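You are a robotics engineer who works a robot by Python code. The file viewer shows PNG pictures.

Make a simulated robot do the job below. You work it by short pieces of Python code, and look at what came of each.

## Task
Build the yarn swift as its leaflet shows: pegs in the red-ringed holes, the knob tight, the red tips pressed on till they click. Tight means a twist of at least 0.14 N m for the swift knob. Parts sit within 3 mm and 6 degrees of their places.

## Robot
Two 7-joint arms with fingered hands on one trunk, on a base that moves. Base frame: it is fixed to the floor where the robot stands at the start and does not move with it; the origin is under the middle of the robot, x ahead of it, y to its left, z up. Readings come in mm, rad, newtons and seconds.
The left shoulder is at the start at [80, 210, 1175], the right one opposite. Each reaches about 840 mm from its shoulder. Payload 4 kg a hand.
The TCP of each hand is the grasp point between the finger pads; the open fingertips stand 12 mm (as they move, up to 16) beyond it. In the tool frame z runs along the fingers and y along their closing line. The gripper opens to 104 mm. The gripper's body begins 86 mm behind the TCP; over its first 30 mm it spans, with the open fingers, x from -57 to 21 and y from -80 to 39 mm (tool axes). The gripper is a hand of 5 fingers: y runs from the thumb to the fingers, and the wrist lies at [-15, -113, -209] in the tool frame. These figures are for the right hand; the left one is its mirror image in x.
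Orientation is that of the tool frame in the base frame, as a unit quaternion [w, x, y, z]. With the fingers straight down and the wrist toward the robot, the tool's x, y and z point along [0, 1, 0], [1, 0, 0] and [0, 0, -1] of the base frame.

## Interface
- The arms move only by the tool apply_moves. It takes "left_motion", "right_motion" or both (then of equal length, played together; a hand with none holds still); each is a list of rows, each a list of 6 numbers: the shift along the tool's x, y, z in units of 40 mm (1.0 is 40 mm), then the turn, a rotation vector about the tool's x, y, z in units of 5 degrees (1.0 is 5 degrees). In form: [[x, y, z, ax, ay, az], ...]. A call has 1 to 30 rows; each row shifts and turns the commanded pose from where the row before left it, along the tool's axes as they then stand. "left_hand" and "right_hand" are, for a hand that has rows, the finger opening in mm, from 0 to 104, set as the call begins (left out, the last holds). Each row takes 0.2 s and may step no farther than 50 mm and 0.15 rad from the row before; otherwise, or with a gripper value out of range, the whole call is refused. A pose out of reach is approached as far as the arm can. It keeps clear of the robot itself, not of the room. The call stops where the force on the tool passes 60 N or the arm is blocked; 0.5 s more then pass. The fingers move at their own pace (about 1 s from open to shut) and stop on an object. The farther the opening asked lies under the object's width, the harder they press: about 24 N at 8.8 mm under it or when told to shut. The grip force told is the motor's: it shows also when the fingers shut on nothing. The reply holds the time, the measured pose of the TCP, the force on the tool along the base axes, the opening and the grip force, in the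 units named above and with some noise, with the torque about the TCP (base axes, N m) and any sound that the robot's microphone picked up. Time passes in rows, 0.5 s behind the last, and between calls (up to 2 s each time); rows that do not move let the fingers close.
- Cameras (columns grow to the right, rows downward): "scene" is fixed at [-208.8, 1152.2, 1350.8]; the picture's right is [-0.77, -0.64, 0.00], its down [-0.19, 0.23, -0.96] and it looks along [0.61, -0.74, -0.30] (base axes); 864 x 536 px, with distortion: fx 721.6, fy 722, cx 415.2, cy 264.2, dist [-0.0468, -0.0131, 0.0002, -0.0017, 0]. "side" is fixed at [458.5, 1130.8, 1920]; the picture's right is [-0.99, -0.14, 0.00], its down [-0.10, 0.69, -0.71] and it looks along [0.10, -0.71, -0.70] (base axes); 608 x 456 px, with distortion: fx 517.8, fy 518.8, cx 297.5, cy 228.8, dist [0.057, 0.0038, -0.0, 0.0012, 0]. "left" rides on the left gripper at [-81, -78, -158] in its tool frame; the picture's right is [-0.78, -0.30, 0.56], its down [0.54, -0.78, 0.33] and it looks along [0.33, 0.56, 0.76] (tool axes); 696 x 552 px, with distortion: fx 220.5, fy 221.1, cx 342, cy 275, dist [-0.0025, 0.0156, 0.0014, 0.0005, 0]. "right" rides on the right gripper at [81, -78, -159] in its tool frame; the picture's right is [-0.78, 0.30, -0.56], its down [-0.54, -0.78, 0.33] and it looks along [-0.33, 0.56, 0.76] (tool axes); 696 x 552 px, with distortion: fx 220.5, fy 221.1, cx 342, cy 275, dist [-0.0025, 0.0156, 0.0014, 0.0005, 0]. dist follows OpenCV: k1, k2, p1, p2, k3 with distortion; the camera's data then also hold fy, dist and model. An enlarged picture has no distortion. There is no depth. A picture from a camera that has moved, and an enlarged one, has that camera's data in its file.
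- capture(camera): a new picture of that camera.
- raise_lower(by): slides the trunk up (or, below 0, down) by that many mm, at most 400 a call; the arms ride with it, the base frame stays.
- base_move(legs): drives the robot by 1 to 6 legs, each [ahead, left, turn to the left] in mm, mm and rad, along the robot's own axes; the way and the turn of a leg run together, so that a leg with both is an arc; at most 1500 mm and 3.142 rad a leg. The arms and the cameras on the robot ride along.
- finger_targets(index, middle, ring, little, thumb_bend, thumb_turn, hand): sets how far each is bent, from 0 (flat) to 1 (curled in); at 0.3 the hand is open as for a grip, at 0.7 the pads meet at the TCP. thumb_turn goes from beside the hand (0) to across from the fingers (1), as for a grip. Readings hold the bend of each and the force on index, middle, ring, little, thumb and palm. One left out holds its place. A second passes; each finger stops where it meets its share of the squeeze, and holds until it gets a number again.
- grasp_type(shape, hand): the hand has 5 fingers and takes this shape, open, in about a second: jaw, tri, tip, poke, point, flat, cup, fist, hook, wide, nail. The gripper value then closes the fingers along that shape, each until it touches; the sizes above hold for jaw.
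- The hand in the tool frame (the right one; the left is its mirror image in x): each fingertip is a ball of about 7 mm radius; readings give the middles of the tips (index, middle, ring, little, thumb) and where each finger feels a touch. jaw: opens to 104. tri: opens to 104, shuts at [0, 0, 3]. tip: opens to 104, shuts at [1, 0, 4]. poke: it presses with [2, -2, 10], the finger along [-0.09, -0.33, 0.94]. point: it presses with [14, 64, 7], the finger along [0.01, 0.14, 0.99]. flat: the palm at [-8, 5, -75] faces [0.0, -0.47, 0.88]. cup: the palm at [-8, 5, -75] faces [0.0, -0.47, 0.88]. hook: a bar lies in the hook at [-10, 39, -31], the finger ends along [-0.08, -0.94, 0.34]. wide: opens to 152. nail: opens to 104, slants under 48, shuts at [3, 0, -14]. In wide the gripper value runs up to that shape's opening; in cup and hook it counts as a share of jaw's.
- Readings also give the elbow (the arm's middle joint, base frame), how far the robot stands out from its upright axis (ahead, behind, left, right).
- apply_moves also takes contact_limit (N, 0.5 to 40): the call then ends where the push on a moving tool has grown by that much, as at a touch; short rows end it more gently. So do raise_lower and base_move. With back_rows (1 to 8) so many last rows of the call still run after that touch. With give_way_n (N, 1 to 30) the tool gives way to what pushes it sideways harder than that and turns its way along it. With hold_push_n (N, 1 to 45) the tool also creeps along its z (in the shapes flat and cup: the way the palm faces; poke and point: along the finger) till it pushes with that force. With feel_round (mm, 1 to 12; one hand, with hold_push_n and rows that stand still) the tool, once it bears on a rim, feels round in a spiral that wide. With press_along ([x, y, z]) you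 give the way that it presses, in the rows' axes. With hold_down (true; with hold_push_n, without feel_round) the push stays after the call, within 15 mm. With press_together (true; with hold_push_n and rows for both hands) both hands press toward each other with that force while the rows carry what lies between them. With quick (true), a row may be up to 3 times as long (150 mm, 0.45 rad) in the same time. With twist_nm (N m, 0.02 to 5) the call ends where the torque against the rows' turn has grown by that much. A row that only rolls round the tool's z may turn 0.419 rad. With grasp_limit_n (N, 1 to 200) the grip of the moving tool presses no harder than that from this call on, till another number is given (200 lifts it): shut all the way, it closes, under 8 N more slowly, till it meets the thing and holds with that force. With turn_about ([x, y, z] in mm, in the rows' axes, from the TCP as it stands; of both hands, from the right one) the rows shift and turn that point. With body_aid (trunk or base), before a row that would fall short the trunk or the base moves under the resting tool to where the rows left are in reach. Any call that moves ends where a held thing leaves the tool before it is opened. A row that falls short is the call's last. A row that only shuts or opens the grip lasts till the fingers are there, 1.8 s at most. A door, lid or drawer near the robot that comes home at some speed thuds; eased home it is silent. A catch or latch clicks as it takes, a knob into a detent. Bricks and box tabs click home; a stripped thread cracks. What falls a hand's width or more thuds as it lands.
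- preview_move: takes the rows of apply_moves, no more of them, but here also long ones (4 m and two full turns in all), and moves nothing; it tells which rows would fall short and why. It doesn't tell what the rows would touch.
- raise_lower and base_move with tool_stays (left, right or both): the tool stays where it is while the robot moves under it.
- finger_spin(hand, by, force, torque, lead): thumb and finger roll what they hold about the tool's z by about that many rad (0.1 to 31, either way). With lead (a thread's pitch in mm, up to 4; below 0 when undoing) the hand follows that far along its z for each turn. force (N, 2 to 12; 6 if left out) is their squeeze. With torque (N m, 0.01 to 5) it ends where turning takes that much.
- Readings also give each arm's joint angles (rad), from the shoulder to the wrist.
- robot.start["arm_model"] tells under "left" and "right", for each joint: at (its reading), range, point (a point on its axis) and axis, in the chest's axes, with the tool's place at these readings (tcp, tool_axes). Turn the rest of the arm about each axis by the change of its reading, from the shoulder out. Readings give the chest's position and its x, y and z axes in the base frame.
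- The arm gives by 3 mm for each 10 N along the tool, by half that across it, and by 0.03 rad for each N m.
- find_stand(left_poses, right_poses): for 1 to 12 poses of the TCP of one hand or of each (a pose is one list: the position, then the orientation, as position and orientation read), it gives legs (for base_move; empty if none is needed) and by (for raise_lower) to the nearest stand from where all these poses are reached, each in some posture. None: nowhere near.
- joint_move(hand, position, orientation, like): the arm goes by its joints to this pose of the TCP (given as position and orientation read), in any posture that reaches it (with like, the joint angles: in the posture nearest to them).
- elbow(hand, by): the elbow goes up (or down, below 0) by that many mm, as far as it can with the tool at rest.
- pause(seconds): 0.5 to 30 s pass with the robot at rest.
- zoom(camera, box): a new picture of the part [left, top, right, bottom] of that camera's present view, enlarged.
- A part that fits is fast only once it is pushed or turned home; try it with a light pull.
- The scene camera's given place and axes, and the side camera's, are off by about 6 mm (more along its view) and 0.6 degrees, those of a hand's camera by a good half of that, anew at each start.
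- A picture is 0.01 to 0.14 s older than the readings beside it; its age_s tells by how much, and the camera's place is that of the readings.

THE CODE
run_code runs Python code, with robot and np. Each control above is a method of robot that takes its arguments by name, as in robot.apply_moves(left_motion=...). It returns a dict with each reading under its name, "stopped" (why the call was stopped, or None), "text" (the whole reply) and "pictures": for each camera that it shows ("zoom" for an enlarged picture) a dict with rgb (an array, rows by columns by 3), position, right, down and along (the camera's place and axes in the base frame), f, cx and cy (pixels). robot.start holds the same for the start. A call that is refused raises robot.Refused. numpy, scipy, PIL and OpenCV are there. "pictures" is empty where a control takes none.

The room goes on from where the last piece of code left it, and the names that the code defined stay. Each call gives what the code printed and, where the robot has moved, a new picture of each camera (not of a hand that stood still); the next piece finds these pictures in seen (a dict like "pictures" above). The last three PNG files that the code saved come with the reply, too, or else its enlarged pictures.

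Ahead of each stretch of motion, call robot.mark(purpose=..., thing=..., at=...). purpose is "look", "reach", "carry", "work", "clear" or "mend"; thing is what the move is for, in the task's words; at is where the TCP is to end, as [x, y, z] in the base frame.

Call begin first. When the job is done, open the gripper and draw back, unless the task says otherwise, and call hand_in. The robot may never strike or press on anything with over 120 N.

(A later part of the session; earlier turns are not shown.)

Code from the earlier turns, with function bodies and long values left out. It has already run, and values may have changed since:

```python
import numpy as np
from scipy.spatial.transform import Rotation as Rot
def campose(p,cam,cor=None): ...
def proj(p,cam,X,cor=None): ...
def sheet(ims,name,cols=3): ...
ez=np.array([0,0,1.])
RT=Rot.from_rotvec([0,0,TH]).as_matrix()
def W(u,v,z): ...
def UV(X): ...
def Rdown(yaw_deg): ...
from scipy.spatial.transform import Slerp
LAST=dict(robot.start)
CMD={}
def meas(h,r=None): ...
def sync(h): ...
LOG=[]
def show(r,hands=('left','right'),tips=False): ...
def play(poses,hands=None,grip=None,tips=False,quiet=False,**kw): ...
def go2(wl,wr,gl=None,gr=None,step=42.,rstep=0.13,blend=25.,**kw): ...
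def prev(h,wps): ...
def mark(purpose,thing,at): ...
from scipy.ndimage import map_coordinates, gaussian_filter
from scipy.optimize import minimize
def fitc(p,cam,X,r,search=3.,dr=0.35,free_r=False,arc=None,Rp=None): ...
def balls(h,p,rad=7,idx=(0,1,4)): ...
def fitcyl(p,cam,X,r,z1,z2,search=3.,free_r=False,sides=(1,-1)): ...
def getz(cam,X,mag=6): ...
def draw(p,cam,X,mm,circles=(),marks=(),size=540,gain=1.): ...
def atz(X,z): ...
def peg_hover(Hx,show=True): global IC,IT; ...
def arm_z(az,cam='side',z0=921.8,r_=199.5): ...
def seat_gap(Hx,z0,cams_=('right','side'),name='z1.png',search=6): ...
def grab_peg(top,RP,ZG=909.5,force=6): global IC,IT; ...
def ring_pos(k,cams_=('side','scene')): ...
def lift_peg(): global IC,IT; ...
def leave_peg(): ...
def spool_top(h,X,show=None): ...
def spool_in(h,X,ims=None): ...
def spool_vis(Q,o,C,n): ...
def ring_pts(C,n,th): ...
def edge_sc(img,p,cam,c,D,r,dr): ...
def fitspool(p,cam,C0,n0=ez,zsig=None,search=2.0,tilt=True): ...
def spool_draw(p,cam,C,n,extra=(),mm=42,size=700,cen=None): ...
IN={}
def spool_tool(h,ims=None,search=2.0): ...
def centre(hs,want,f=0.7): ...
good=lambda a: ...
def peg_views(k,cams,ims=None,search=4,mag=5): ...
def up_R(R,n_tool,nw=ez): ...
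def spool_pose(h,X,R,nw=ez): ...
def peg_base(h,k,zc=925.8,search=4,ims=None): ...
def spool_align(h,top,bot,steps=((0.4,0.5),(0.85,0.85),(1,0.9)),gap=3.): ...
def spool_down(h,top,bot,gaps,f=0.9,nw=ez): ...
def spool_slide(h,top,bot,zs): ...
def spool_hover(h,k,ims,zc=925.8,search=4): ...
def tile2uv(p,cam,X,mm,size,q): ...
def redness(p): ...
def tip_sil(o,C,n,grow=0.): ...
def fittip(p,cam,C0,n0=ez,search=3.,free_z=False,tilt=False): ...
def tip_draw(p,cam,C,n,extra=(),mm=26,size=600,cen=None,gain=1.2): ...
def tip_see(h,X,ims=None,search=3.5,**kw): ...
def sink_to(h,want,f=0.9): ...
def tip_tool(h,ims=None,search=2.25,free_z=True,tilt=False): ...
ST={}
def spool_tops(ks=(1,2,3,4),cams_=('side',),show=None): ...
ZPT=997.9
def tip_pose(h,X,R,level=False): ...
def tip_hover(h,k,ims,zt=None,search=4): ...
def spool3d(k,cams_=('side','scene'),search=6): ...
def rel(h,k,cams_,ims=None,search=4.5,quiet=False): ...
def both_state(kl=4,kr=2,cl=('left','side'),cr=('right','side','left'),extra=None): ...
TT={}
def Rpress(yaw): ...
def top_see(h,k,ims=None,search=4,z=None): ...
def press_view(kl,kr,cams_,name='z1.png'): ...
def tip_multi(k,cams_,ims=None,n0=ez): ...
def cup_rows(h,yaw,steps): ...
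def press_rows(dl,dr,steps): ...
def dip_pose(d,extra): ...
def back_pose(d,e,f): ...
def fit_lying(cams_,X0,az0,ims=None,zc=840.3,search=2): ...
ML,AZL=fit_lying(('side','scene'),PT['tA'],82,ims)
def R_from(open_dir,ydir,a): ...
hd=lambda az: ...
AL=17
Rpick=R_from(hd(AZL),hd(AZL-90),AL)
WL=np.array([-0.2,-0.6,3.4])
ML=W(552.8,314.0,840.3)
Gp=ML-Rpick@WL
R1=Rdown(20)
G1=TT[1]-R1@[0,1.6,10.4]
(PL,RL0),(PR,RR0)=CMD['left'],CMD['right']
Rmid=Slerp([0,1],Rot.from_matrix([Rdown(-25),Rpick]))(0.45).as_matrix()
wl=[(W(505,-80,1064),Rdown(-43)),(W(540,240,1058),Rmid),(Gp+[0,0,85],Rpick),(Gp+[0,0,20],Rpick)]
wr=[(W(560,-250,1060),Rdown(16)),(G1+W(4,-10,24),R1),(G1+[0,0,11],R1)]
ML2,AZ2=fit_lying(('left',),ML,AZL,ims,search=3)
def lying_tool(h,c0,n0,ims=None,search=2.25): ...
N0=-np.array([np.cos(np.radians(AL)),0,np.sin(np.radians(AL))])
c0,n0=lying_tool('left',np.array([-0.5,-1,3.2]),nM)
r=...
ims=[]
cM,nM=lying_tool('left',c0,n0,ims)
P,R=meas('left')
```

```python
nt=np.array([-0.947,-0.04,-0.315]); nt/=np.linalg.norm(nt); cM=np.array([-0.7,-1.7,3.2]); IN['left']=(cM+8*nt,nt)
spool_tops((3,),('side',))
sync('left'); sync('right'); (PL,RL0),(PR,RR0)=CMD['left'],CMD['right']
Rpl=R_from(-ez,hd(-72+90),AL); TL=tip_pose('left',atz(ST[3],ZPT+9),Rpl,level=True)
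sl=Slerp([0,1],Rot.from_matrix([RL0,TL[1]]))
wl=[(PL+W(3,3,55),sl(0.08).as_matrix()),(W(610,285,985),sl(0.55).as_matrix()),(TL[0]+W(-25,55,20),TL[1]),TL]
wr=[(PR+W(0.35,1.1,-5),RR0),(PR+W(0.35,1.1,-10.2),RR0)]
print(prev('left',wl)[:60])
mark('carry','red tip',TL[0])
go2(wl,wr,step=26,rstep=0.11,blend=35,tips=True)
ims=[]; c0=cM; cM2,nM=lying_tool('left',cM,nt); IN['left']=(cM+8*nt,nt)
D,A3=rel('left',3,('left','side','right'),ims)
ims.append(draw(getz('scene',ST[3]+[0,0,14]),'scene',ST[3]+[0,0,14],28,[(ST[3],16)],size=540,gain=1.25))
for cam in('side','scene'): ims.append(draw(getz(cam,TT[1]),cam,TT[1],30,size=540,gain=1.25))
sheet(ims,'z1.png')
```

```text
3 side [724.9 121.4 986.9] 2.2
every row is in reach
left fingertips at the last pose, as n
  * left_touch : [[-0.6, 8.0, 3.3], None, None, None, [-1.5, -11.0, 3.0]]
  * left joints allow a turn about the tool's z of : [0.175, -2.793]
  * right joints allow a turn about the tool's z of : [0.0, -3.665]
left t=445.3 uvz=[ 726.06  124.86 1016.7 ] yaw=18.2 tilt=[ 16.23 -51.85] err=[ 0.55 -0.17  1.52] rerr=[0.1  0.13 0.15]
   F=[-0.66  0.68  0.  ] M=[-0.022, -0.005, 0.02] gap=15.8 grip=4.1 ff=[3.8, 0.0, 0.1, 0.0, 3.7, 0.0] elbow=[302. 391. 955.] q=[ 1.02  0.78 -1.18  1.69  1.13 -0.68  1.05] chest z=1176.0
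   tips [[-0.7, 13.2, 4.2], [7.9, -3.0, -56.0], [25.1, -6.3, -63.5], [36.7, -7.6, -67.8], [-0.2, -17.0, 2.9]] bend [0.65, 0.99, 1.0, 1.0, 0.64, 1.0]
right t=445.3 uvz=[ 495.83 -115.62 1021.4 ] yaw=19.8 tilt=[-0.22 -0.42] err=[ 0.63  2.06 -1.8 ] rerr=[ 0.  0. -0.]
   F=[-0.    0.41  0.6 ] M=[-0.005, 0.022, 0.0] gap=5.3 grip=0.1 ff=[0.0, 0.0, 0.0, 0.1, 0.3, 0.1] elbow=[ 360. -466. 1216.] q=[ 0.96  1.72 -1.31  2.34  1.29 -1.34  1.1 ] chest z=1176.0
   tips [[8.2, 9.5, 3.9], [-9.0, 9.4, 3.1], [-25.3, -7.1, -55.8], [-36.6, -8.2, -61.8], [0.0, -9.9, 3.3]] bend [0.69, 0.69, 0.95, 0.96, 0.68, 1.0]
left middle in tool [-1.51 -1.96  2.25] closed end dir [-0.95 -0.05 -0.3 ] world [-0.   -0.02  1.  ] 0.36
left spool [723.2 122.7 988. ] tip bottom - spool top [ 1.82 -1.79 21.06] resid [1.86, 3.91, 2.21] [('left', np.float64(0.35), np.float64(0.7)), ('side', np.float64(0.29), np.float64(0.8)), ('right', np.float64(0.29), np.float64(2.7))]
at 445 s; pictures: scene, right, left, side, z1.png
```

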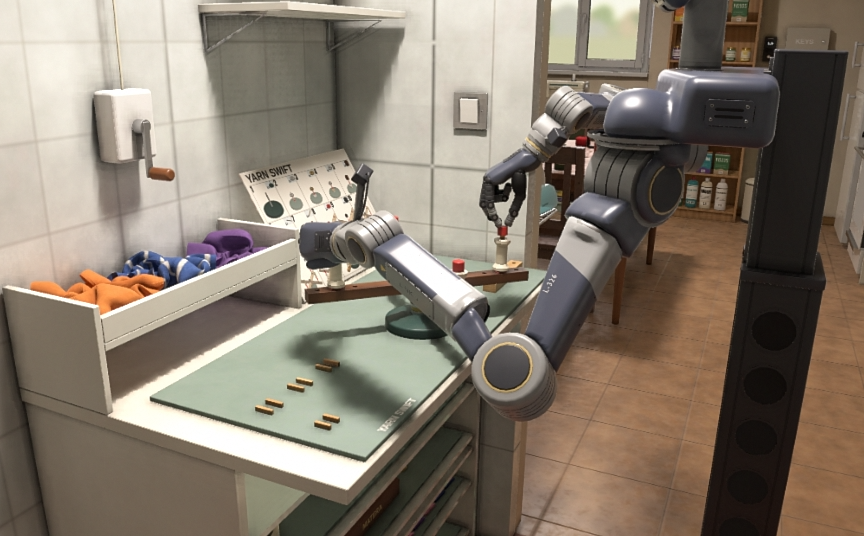

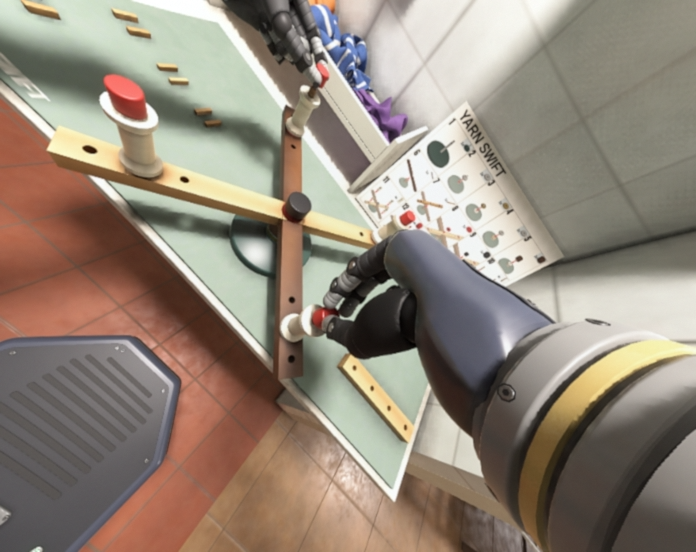

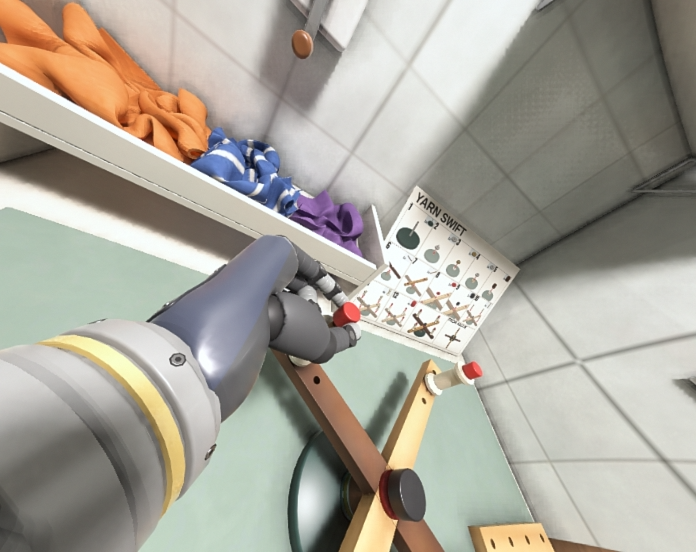

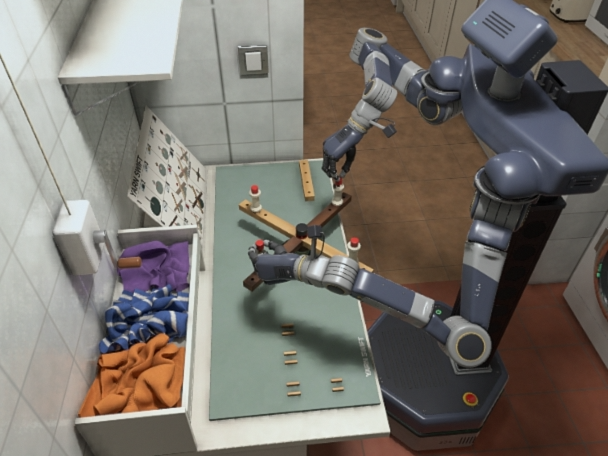

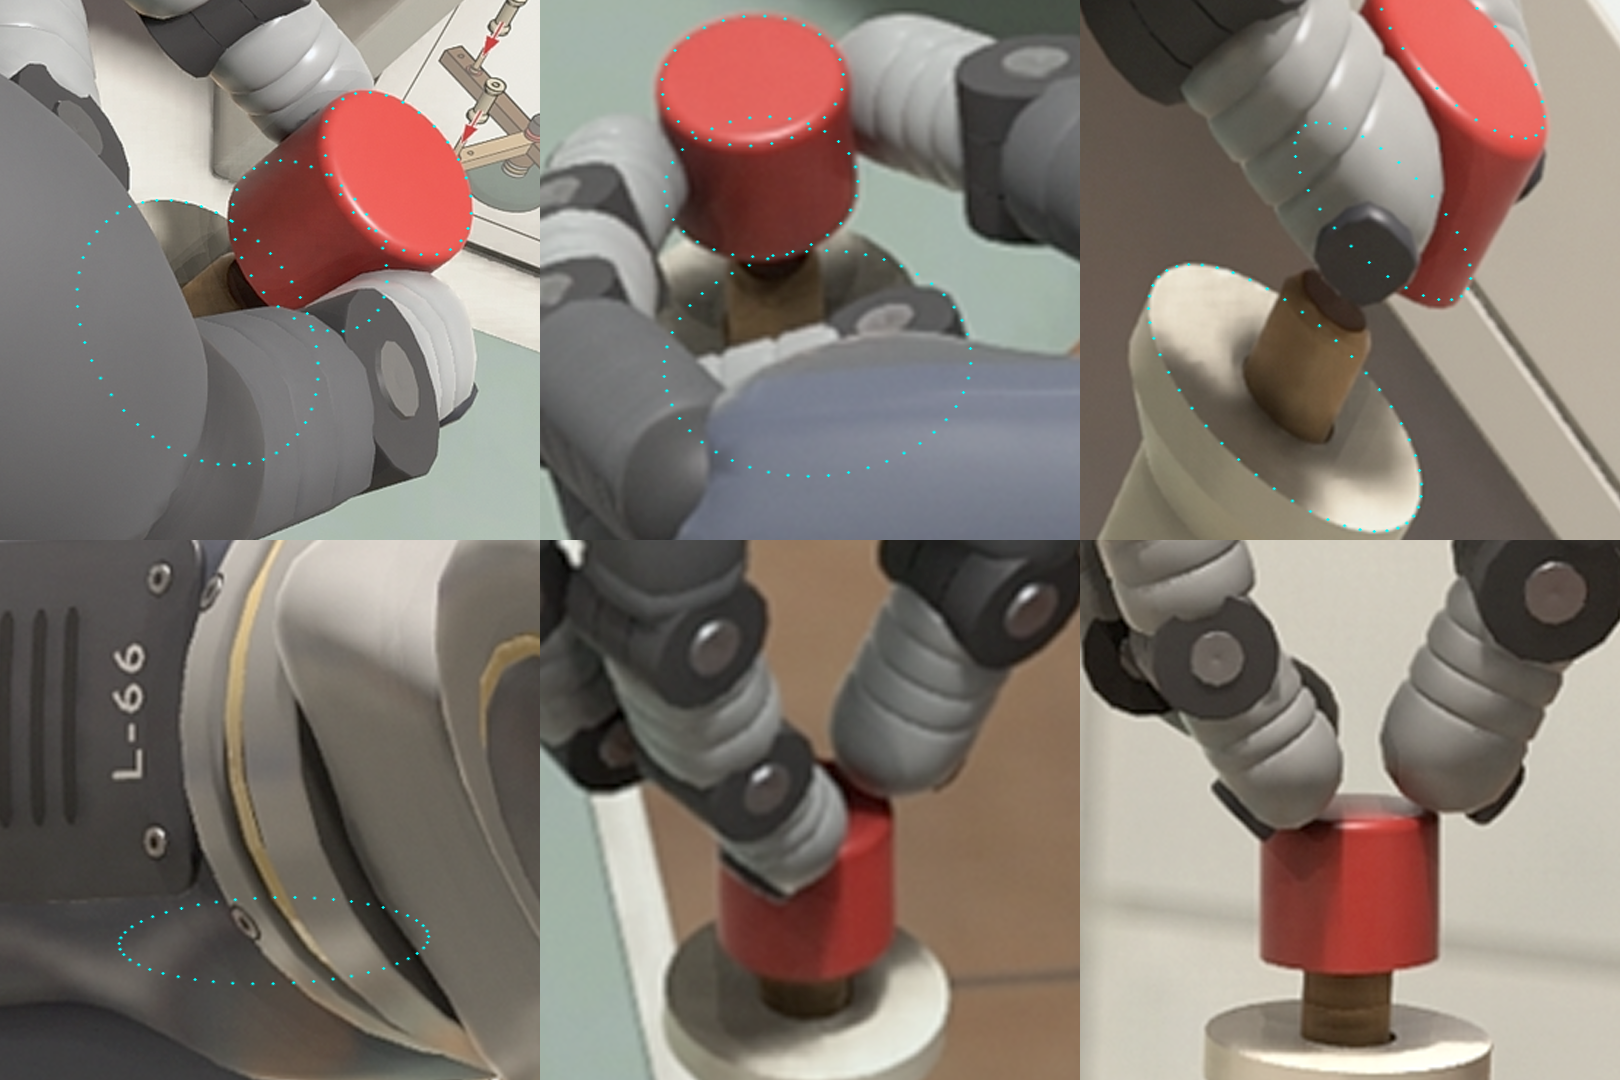

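```python
def rel3(ims):
    P,R=meas('left'); c,n=IN['left']; C0=P+R@c; nw=R@n; X=ST[3]; eq=[];rhs=[]
    for cam in('right','side'):
        p=getz(cam,(C0+X)/2-[0,0,4],6); o,_=campose(p,cam)
        C,_,s1=fittip(p,cam,C0,nw,search=4.5); B=C-16*nw
        if cam=='right': A,s2,_=fitc(p,cam,X,[16],search=5); top=A+11*ez
        else:
            A,s2,_=fitc(p,cam,X,[16],search=2,arc=(195,335)); nn,t,s3,_=fitcyl(p,cam,A,4.9,X[2]+3,X[2]+8,search=1.5); print('shaft',round(t,2),round(s3,1)); top=A+nn*t+11*ez
        v=(top-o)/np.linalg.norm(top-o); Pm=np.eye(3)-np.outer(v,v); e=B-top
        # same depth for both points, so only the part across the view counts
        eq.append(Pm); rhs.append(Pm@e); print(cam,'spool',UV(A).round(1),'tip',UV(B).round(1),round(s1,2),round(s2,1))
        ims.append(draw(p,cam,A+[0,0,16],28,[(A,16),(top-1.3*ez,4.9),(top,3.6),(B,10,nw),(C-0.3*nw,9.3,nw)],size=700,gain=1.4))
    M=np.vstack(eq); b=np.concatenate(rhs); D=np.linalg.lstsq(M,b,rcond=None)[0]
    print('tip bottom - peg top',UV(D).round(2),'resid',np.linalg.norm(M@D-b).round(2)); return D
ims=[]; D=rel3(ims); sheet(ims,'z1.png')
```

```text
right spool [726.9 122.5 986.9] tip [ 725.5  121.1 1008.4] 0.29 2.7
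shaft -1.1 0.8
side spool [724.9 119.4 986.9] tip [ 724.6  119.5 1008.4] 0.29 1.3
tip bottom - peg top [ 0.66 -0.43  9.65] resid 0.41
at 445 s; pictures: z1.png
```

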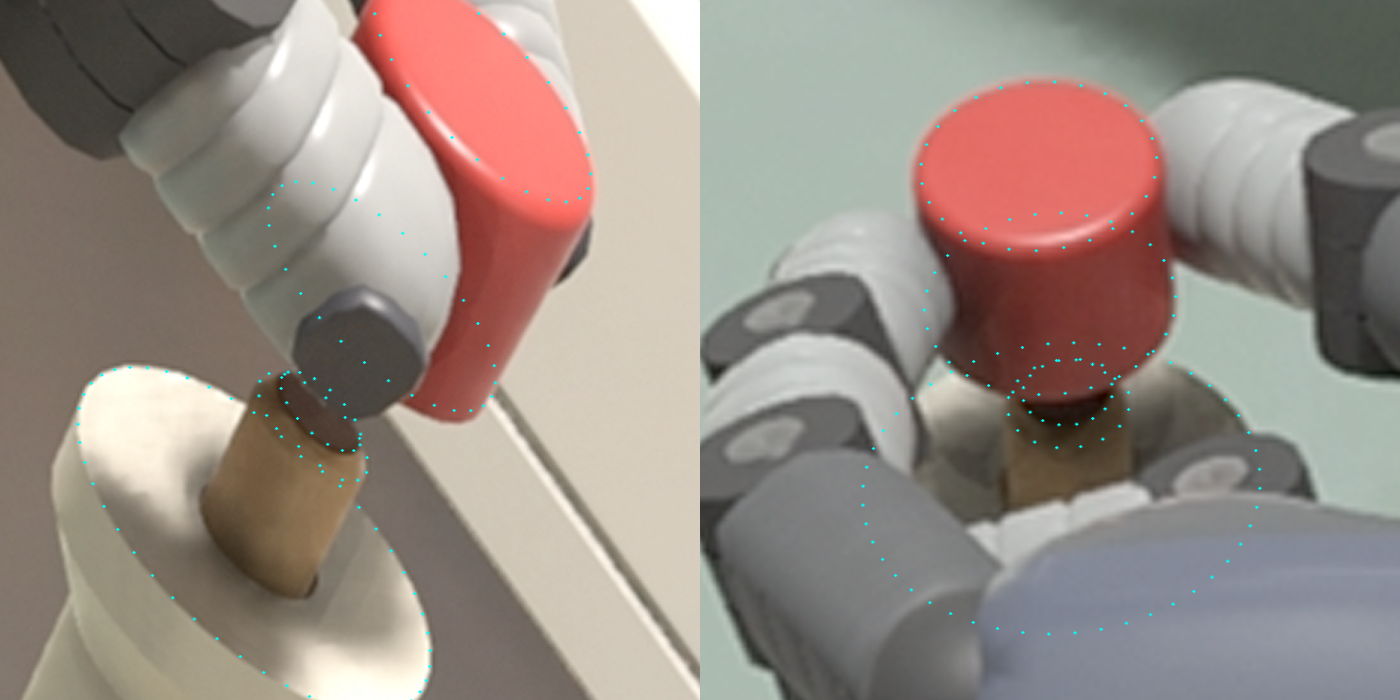

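```python
import inspect
ims=[]; D=rel3(ims); sheet(ims,'z1.png')
print(LAST['text'][:1500])
from PIL import Image
Image.fromarray(robot.capture(camera='scene')['pictures']['scene']['rgb']).save('z2.png')
```

```text
right spool [726.9 122.5 986.9] tip [ 725.5  121.1 1008.4] 0.29 2.7
shaft -1.1 0.9
side spool [724.9 119.4 986.9] tip [ 724.6  119.5 1008.4] 0.29 1.3
tip bottom - peg top [ 0.66 -0.41  9.66] resid 0.4
time_s: 445.3
left_position: [675.6, 293.8, 1016.7]
left_orientation: [0.502, 0.383, 0.715, -0.298]
left_wrist_force: [-0.8, 0.5, 0.0]
left_moment: [-0.02, -0.01, 0.02]
left_finger_gap: 15.8
left_grasp_force: 4.1
left_shape: tip
left_bend: [0.65, 0.99, 1.0, 1.0, 0.64, 1.0]
left_finger forces: [3.8, 0.0, 0.1, 0.0, 3.7, 0.0]
left_fingertips: [[-0.7, 13.2, 4.2], [7.9, -3.0, -56.0], [25.1, -6.3, -63.5], [36.7, -7.6, -67.8], [-0.2, -17.0, 2.9]]
left_touch: [[-0.6, 8.0, 3.3], -, -, -, [-1.5, -11.0, 3.0]]
left_joint angles: [1.016, 0.777, -1.18, 1.691, 1.127, -0.677, 1.051]
left_elbow: [200.0, 451.3, 955.1]
right_position: [509.1, 5.5, 1021.4]
right_orientation: [0.001, 0.473, 0.881, -0.004]
right_wrist_force: [-0.1, 0.4, 0.6]
right_moment: [-0.01, 0.02, 0.0]
right_finger_gap: 5.3
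right_grasp_force: 0.1
right_shape: tri
right_bend: [0.69, 0.69, 0.95, 0.96, 0.68, 1.0]
right_finger forces: [0.0, 0.0, 0.0, 0.1, 0.3, 0.1]
right_fingertips: [[8.2, 9.5, 3.9], [-9.0, 9.4, 3.1], [-25.3, -7.1, -55.8], [-36.6, -8.2, -61.8], [0.0, -9.9, 3.3]]
right_joint angles: [0.96, 1.719, -1.314, 2.337, 1.288, -1.344, 1.103]
right_elbow: [460.4, -367.0, 1216.0]
left joints allow a turn about the tool's z of: [0.175, -2.793]
right joints allow a turn about the tool's z of: [0.0, -3.665]
trunk travel left (down, up): [-550.0, 290.0]
robot x, y, heading: [126.4, 29.8, 0.241]
stands out: [630.0, 270.0, 467.0, 524.0]
chest position: [126.7, 29.9, 1176.0]
chest axes: [[0.9716, 0.2366, -0.0023], [-0.2366, 0.9716,
at 445 s; pictures: z1.png, z2.png
```

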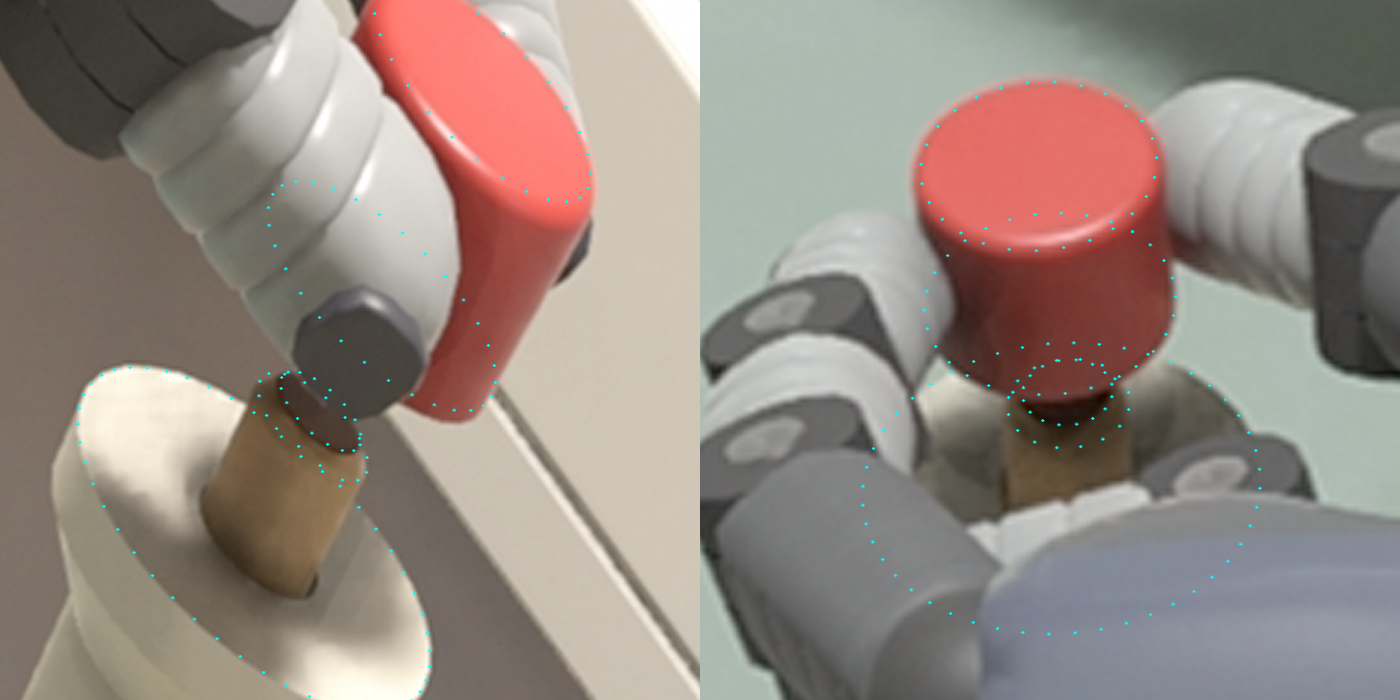

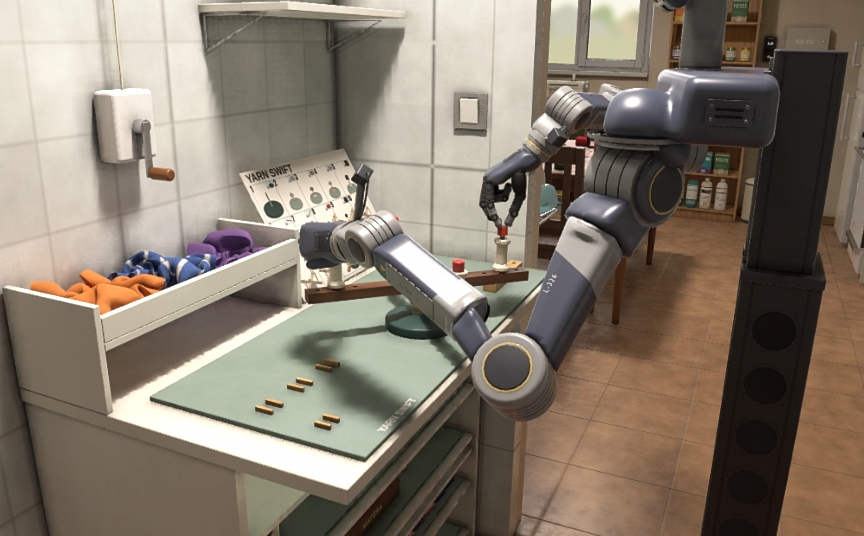

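```python
P0,R0=CMD['left']
mark('carry','red tip',P0+W(-0.6,0.4,-12.2))
rows=[(P0+W(-0.6*f,0.4*f,-d),R0) for f,d in((0.7,3.5),(1,6.5),(1,8.7),(1,10.2),(1,11.3),(1,12.2),(1,12.2))]
r=play({'left':rows},contact_limit=3,tips=True)
show(r,('right',))
ims=[]; D=rel3(ims); sheet(ims,'z1.png')
```

```text
* left_touch : [[-0.7, 8.0, 3.2], None, None, None, [-2.1, -10.9, 3.6]]
  * right_touch : [[7.1, 4.8, 9.9], [-3.9, 6.8, 11.5], None, None, [1.3, -9.3, 10.4]]
  * left joints allow a turn about the tool's z of : [0.175, -2.793]
left t=446.8 uvz=[ 724.89  125.97 1004.8 ] yaw=18.2 tilt=[ 16.3  -51.83] err=[-0.02  0.54  1.82] rerr=[ 0.15 -0.05  0.16]
   F=[ 0.78 -0.19  0.7 ] M=[-0.024, 0.027, -0.01] gap=15.7 grip=4.3 ff=[3.5, 0.0, 0.0, 0.0, 3.4, 0.0] elbow=[297. 385. 949.] q=[ 1.03  0.75 -1.19  1.68  1.14 -0.66  1.  ] chest z=1176.0
   tips [[-0.7, 13.2, 4.2], [7.9, -3.0, -56.0], [25.1, -6.3, -63.5], [36.7, -7.6, -67.8], [-1.3, -16.9, 2.8]] bend [0.65, 0.99, 1.0, 1.0, 0.64, 1.0]
  * left_touch : [[-0.7, 8.0, 3.2], None, None, None, [-2.1, -10.9, 3.6]]
  * right_touch : [[7.1, 4.8, 9.9], [-3.9, 6.8, 11.5], None, None, [1.3, -9.3, 10.4]]
  * left joints allow a turn about the tool's z of : [0.175, -2.793]
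right t=446.8 uvz=[ 495.83 -115.62 1021.8 ] yaw=19.8 tilt=[-0.22 -0.42] err=[ 0.63  2.06 -1.4 ] rerr=[ 0.  0. -0.]
   F=[-0.07  0.12  1.3 ] M=[0.01, -0.002, 0.03] gap=5.0 grip=0.0 ff=[0.3, 0.5, 0.0, 0.0, 0.6, 0.0] elbow=[ 360. -466. 1216.] q=[ 0.96  1.72 -1.31  2.33  1.29 -1.34  1.1 ] chest z=1176.0
right spool [724.8 121.2 986.9] tip [725.5 122.  996.5] 0.28 2.5
shaft -0.7 0.5
side spool [724.7 121.  986.9] tip [724.3 119.7 996.5] 0.25 1.9
tip bottom - peg top [ 0.01 -0.02 -0.59] resid 0.67
at 447 s; pictures: scene, left, side, z1.png
```

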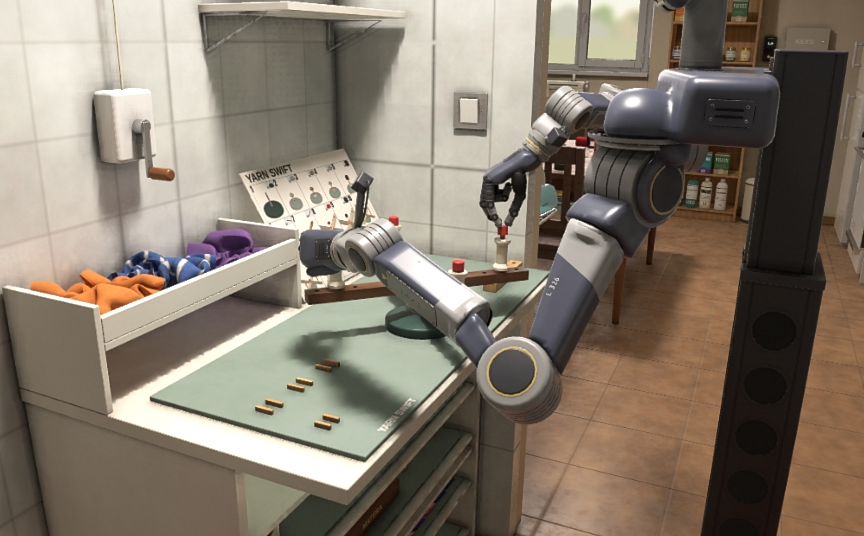

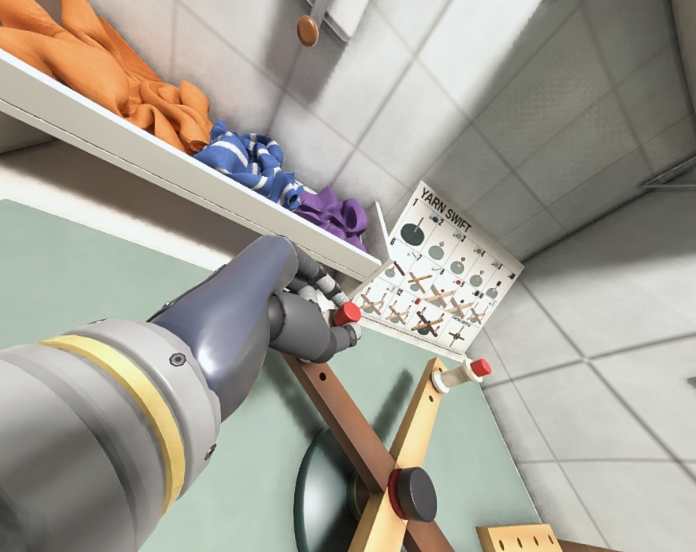

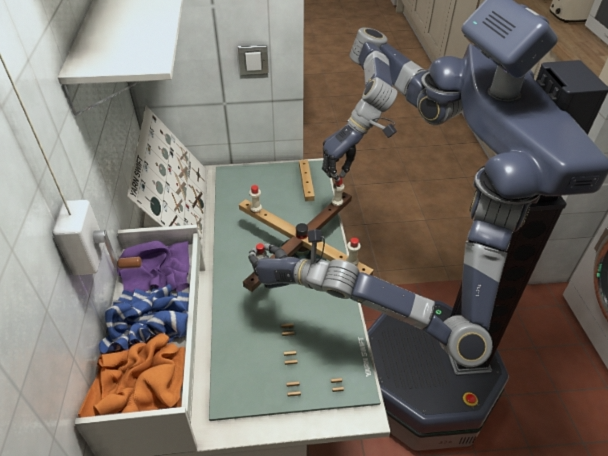

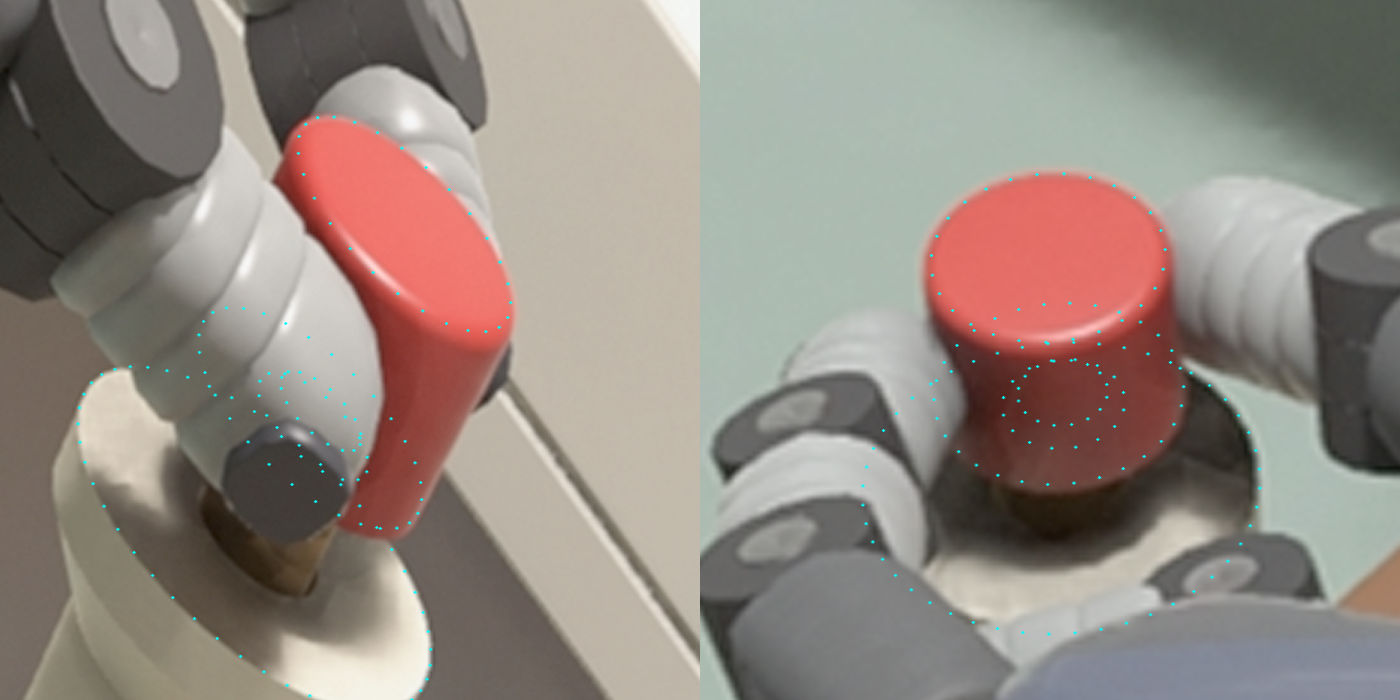

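```python
ims=[]
X=ST[3]+10*ez
for cam in('right','side','left','scene'):
    p=getz(cam,X,6); ims.append(draw(p,cam,X,26,size=540,gain=1.5))
sheet(ims,'z1.png')
for e in LOG[-6:]:
    print(e['time_s'],UV(e['left_wrist_force']).round(2),np.round(UV(e['left_moment']),3),UV(e['right_wrist_force']).round(2),e['left_fingertips'][0],e['left_fingertips'][4],e['left_touch'][0],e['left_touch'][4],e['right_finger forces'])
print(IN['left'], UV(meas('left')[1]@IN['left'][1]))
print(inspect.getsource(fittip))
print(UV(meas('left')[1][:,0]),UV(meas('left')[1][:,1]),UV(meas('left')[1][:,2]))
```

```text
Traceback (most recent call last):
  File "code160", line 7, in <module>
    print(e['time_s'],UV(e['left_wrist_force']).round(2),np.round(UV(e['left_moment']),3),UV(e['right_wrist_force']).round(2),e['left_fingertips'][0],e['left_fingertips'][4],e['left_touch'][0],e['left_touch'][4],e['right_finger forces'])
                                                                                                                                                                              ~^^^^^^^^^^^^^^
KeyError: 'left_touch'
at 447 s; pictures: z1.png
```

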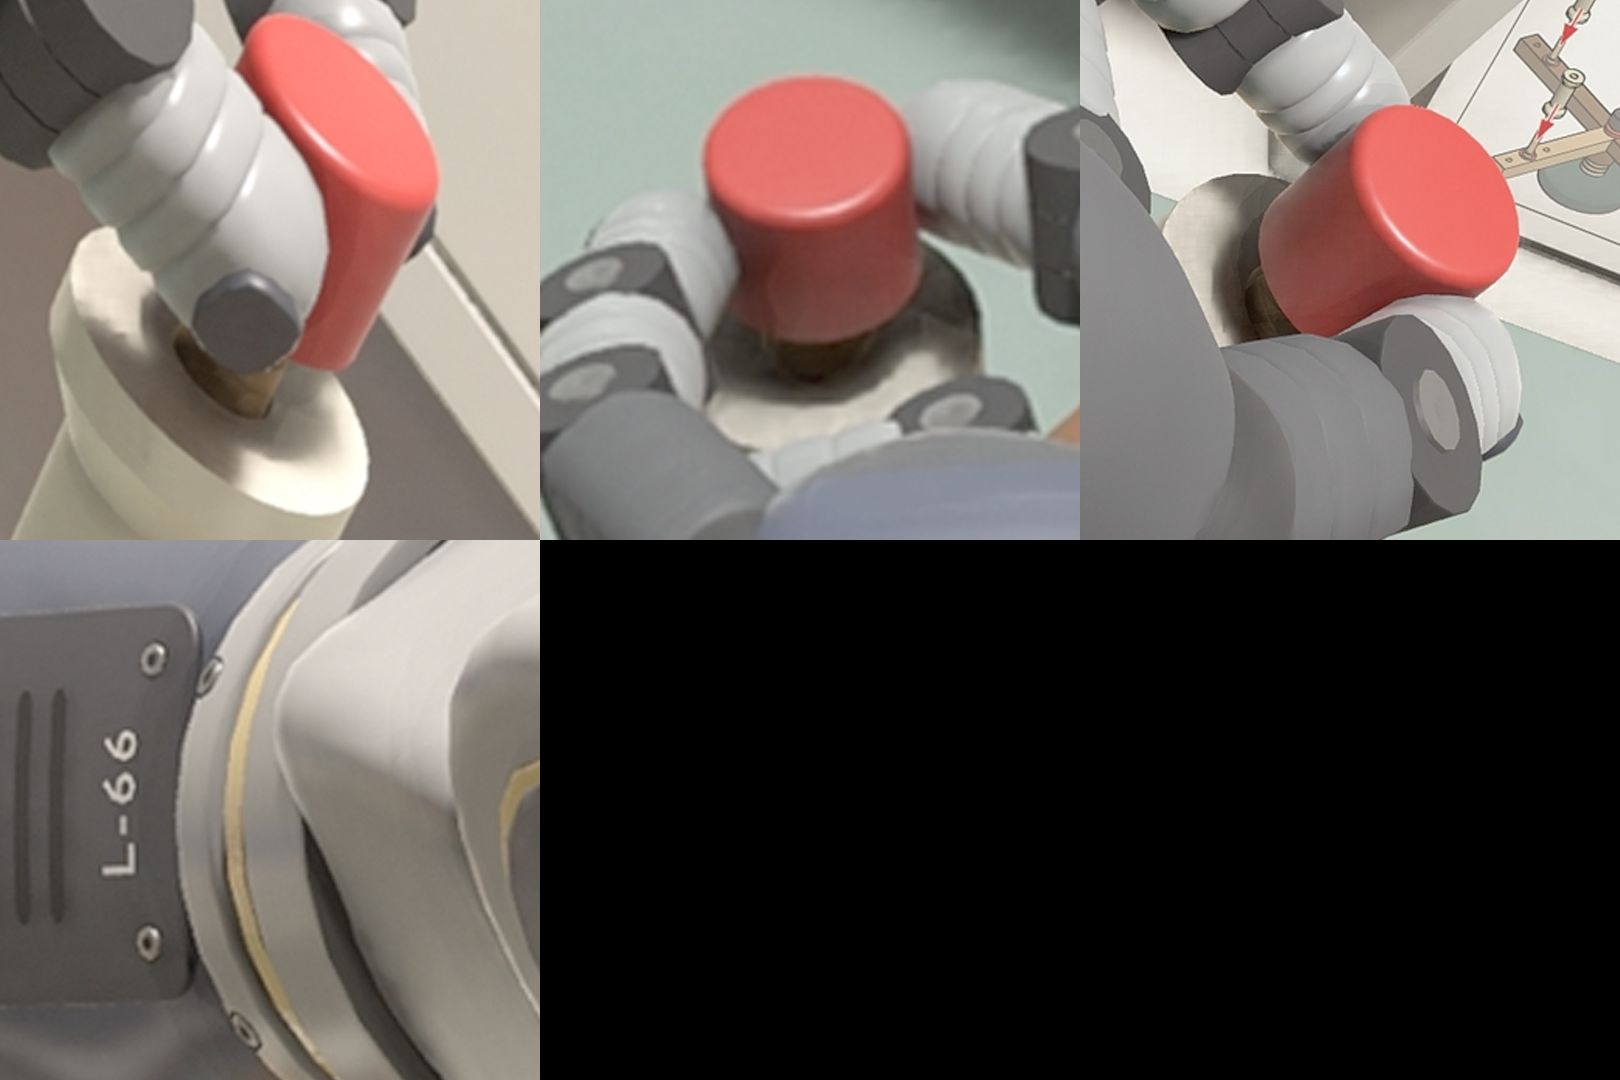

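```python
for e in LOG[-6:]:
    print(e['time_s'],UV(e['left_wrist_force']).round(2),np.round(UV(e['left_moment']),3),UV(e['right_wrist_force']).round(2),e['left_fingertips'][0],e['left_fingertips'][4],e['right_finger forces'])
print(IN['left'], UV(meas('left')[1]@IN['left'][1]))
print(UV(meas('left')[1][:,0]),UV(meas('left')[1][:,1]),UV(meas('left')[1][:,2]))
```

```text
437.4 [-0.17  0.14 -0.6 ] [-0.01  0.02  0.  ] [-0.43 -0.92  0.1 ] [0.6, 24.4, 4.5] [0.4, -25.2, 2.4] [0.0, 0.0, 0.0, 0.0, 0.1, 0.0]
438.0 [-0.49  0.12  0.6 ] [ 0.   -0.04 -0.01] [ 0.46 -0.22  0.  ] [0.6, 24.4, 4.5] [0.4, -25.2, 2.4] [0.1, 0.0, 0.0, 0.0, 0.0, 0.1]
439.7 [-0.43 -0.51  0.1 ] [ 0.02  0.01 -0.01] [ 0.44 -0.31 -0.5 ] [-0.7, 13.2, 4.2] [-0.2, -17.0, 2.9] [0.0, 0.1, 0.0, 0.1, 0.1, 0.0]
440.8 [0.53 0.08 0.2 ] [0.01 0.02 0.02] [-0.17 -0.68 -0.2 ] [-0.7, 13.2, 4.2] [-0.2, -17.0, 2.9] [0.1, 0.0, 0.0, 0.0, 0.0, 0.0]
445.3 [-0.66  0.68  0.  ] [-0.02 -0.01  0.02] [-0.    0.41  0.6 ] [-0.7, 13.2, 4.2] [-0.2, -17.0, 2.9] [0.0, 0.0, 0.0, 0.1, 0.3, 0.1]
446.8 [ 0.78 -0.19  0.7 ] [-0.02  0.03 -0.01] [-0.07  0.12  1.3 ] [-0.7, 13.2, 4.2] [-1.3, -16.9, 2.8] [0.3, 0.5, 0.0, 0.0, 0.6, 0.0]
(array([-8.28, -2.02,  0.68]), array([-0.95, -0.04, -0.32])) [-0. -0.  1.]
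[-0.13  0.29 -0.95] [ 0.95  0.31 -0.04] [ 0.28 -0.9  -0.32]
at 447 s; pictures: none, as the robot has not moved
```

```python
def joint_fit(k,cams_,gap0,ims=None,fixtilt=False,top0=None):
    """tip pose against its spool, the same for all views (each view keeps its own offset through the spool)"""
    V={}
    for cam in cams_:
        p=getz(cam,ST[k]+10*ez,6); o,_=campose(p,cam)
        A,s,_=fitc(p,cam,ST[k],[16],search=5); V[cam]=(p,o,A,redness(p)); print(cam,'spool',UV(A).round(1),round(s,2))
    def pose(x,A):
        n=ez+RT@[x[3],x[4],0]/16; n/=np.linalg.norm(n); return A+RT@[x[0],x[1],x[2]]+16*n,n
    def sc(x,dr):
        t=0
        for cam,(p,o,A,img) in V.items():
            Q,N=tip_sil(o,*pose(x,A)); a=proj(p,cam,Q-N*dr); b=proj(p,cam,Q+N*dr)
            d=map_coordinates(img,[a[:,1],a[:,0]],order=1,mode='nearest')-map_coordinates(img,[b[:,1],b[:,0]],order=1,mode='nearest')
            t-=np.mean(np.clip(d,0,1)**0.8)
        return t/len(V)
    best=None
    for g in(gap0-1.5,gap0,gap0+1.5):
        x=np.array([0,0,g,0,0.])
        for dr in(1.0,0.5,0.25):
            s=minimize(sc,x,args=(dr,),method='Nelder-Mead',options=dict(xatol=0.01,fatol=1e-6,initial_simplex=np.vstack([x,x+0.6*np.eye(5)]))); x=s.x
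        if best is None or s.fun<best[0]: best=(s.fun,x)
    x=best[1]; print(k,'bottom off',x[:2].round(2),'gap',x[2].round(2),'tilt deg',np.degrees(x[3:]/16).round(1),'score',round(-best[0],2))
    if ims is not None:
        for cam,(p,o,A,img) in V.items():
            C,n=pose(x,A); ims.append(tip_draw(p,cam,C,n,[(A,16)],mm=28,size=540,gain=1.4))
    return x
ims=[]; x=joint_fit(3,('right','side','left'),10,ims); sheet(ims,'z1.png')
```

```text
right spool [724.8 121.2 986.9] 2.54
side spool [724.7 120.8 986.9] 1.56
left spool [726.9 117.4 986.9] 1.08
3 bottom off [-1.06 -0.26] gap 10.56 tilt deg [2.7 1.4] score 0.18
at 447 s; pictures: z1.png
```

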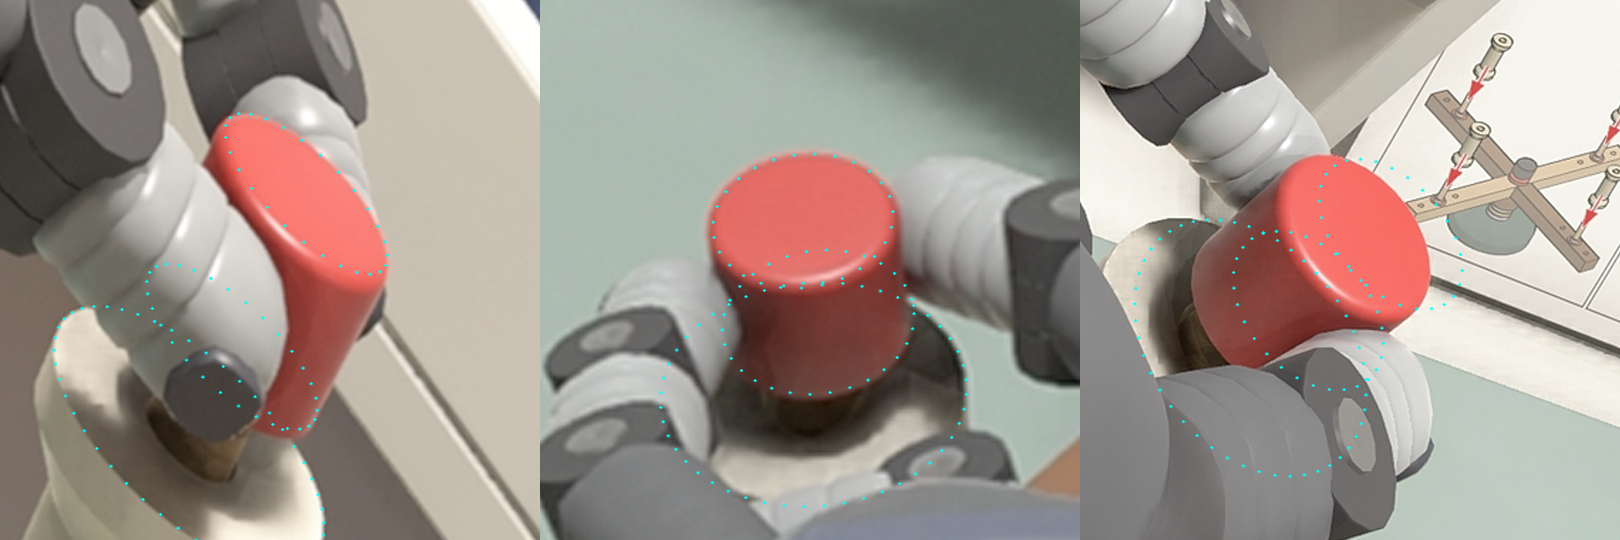

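```python
ims=[]
for cam,A in(('right',W(724.8,121.2,986.9)),('side',W(724.7,120.9,986.9)),('left',None)):
    p=getz(cam,ST[3]+6*ez,6)
    if A is None:
        A,s,_=fitc(p,cam,ST[3],[16],search=6,arc=(-30,70)); print('left spool',UV(A),s)
    q=dict(p); q['rgb']=(255*(p['rgb']/255.)**0.55).astype(np.uint8)
    ims.append(draw(q,cam,A+7*ez,19,[(A,16),(A,4.9),(A+4*ez,4.9)],size=800,gain=1.0))
sheet(ims,'z1.png')
```

```text
left spool [725.4  121.97 986.9 ] 2.750966928337068
at 447 s; pictures: none, as the robot has not moved
```

```python
Image.fromarray(np.hstack(ims)).save('y1.png')
```

```text
at 447 s; pictures: none, as the robot has not moved
```

```python
import os; print(os.getcwd(), os.path.getsize('y1.png'))
for i,im in enumerate(ims): Image.fromarray(im).save(f'z{i+1}.png')
```

```text
/workdir/runs/start0 1149512
at 447 s; pictures: z1.png, z2.png, z3.png
```

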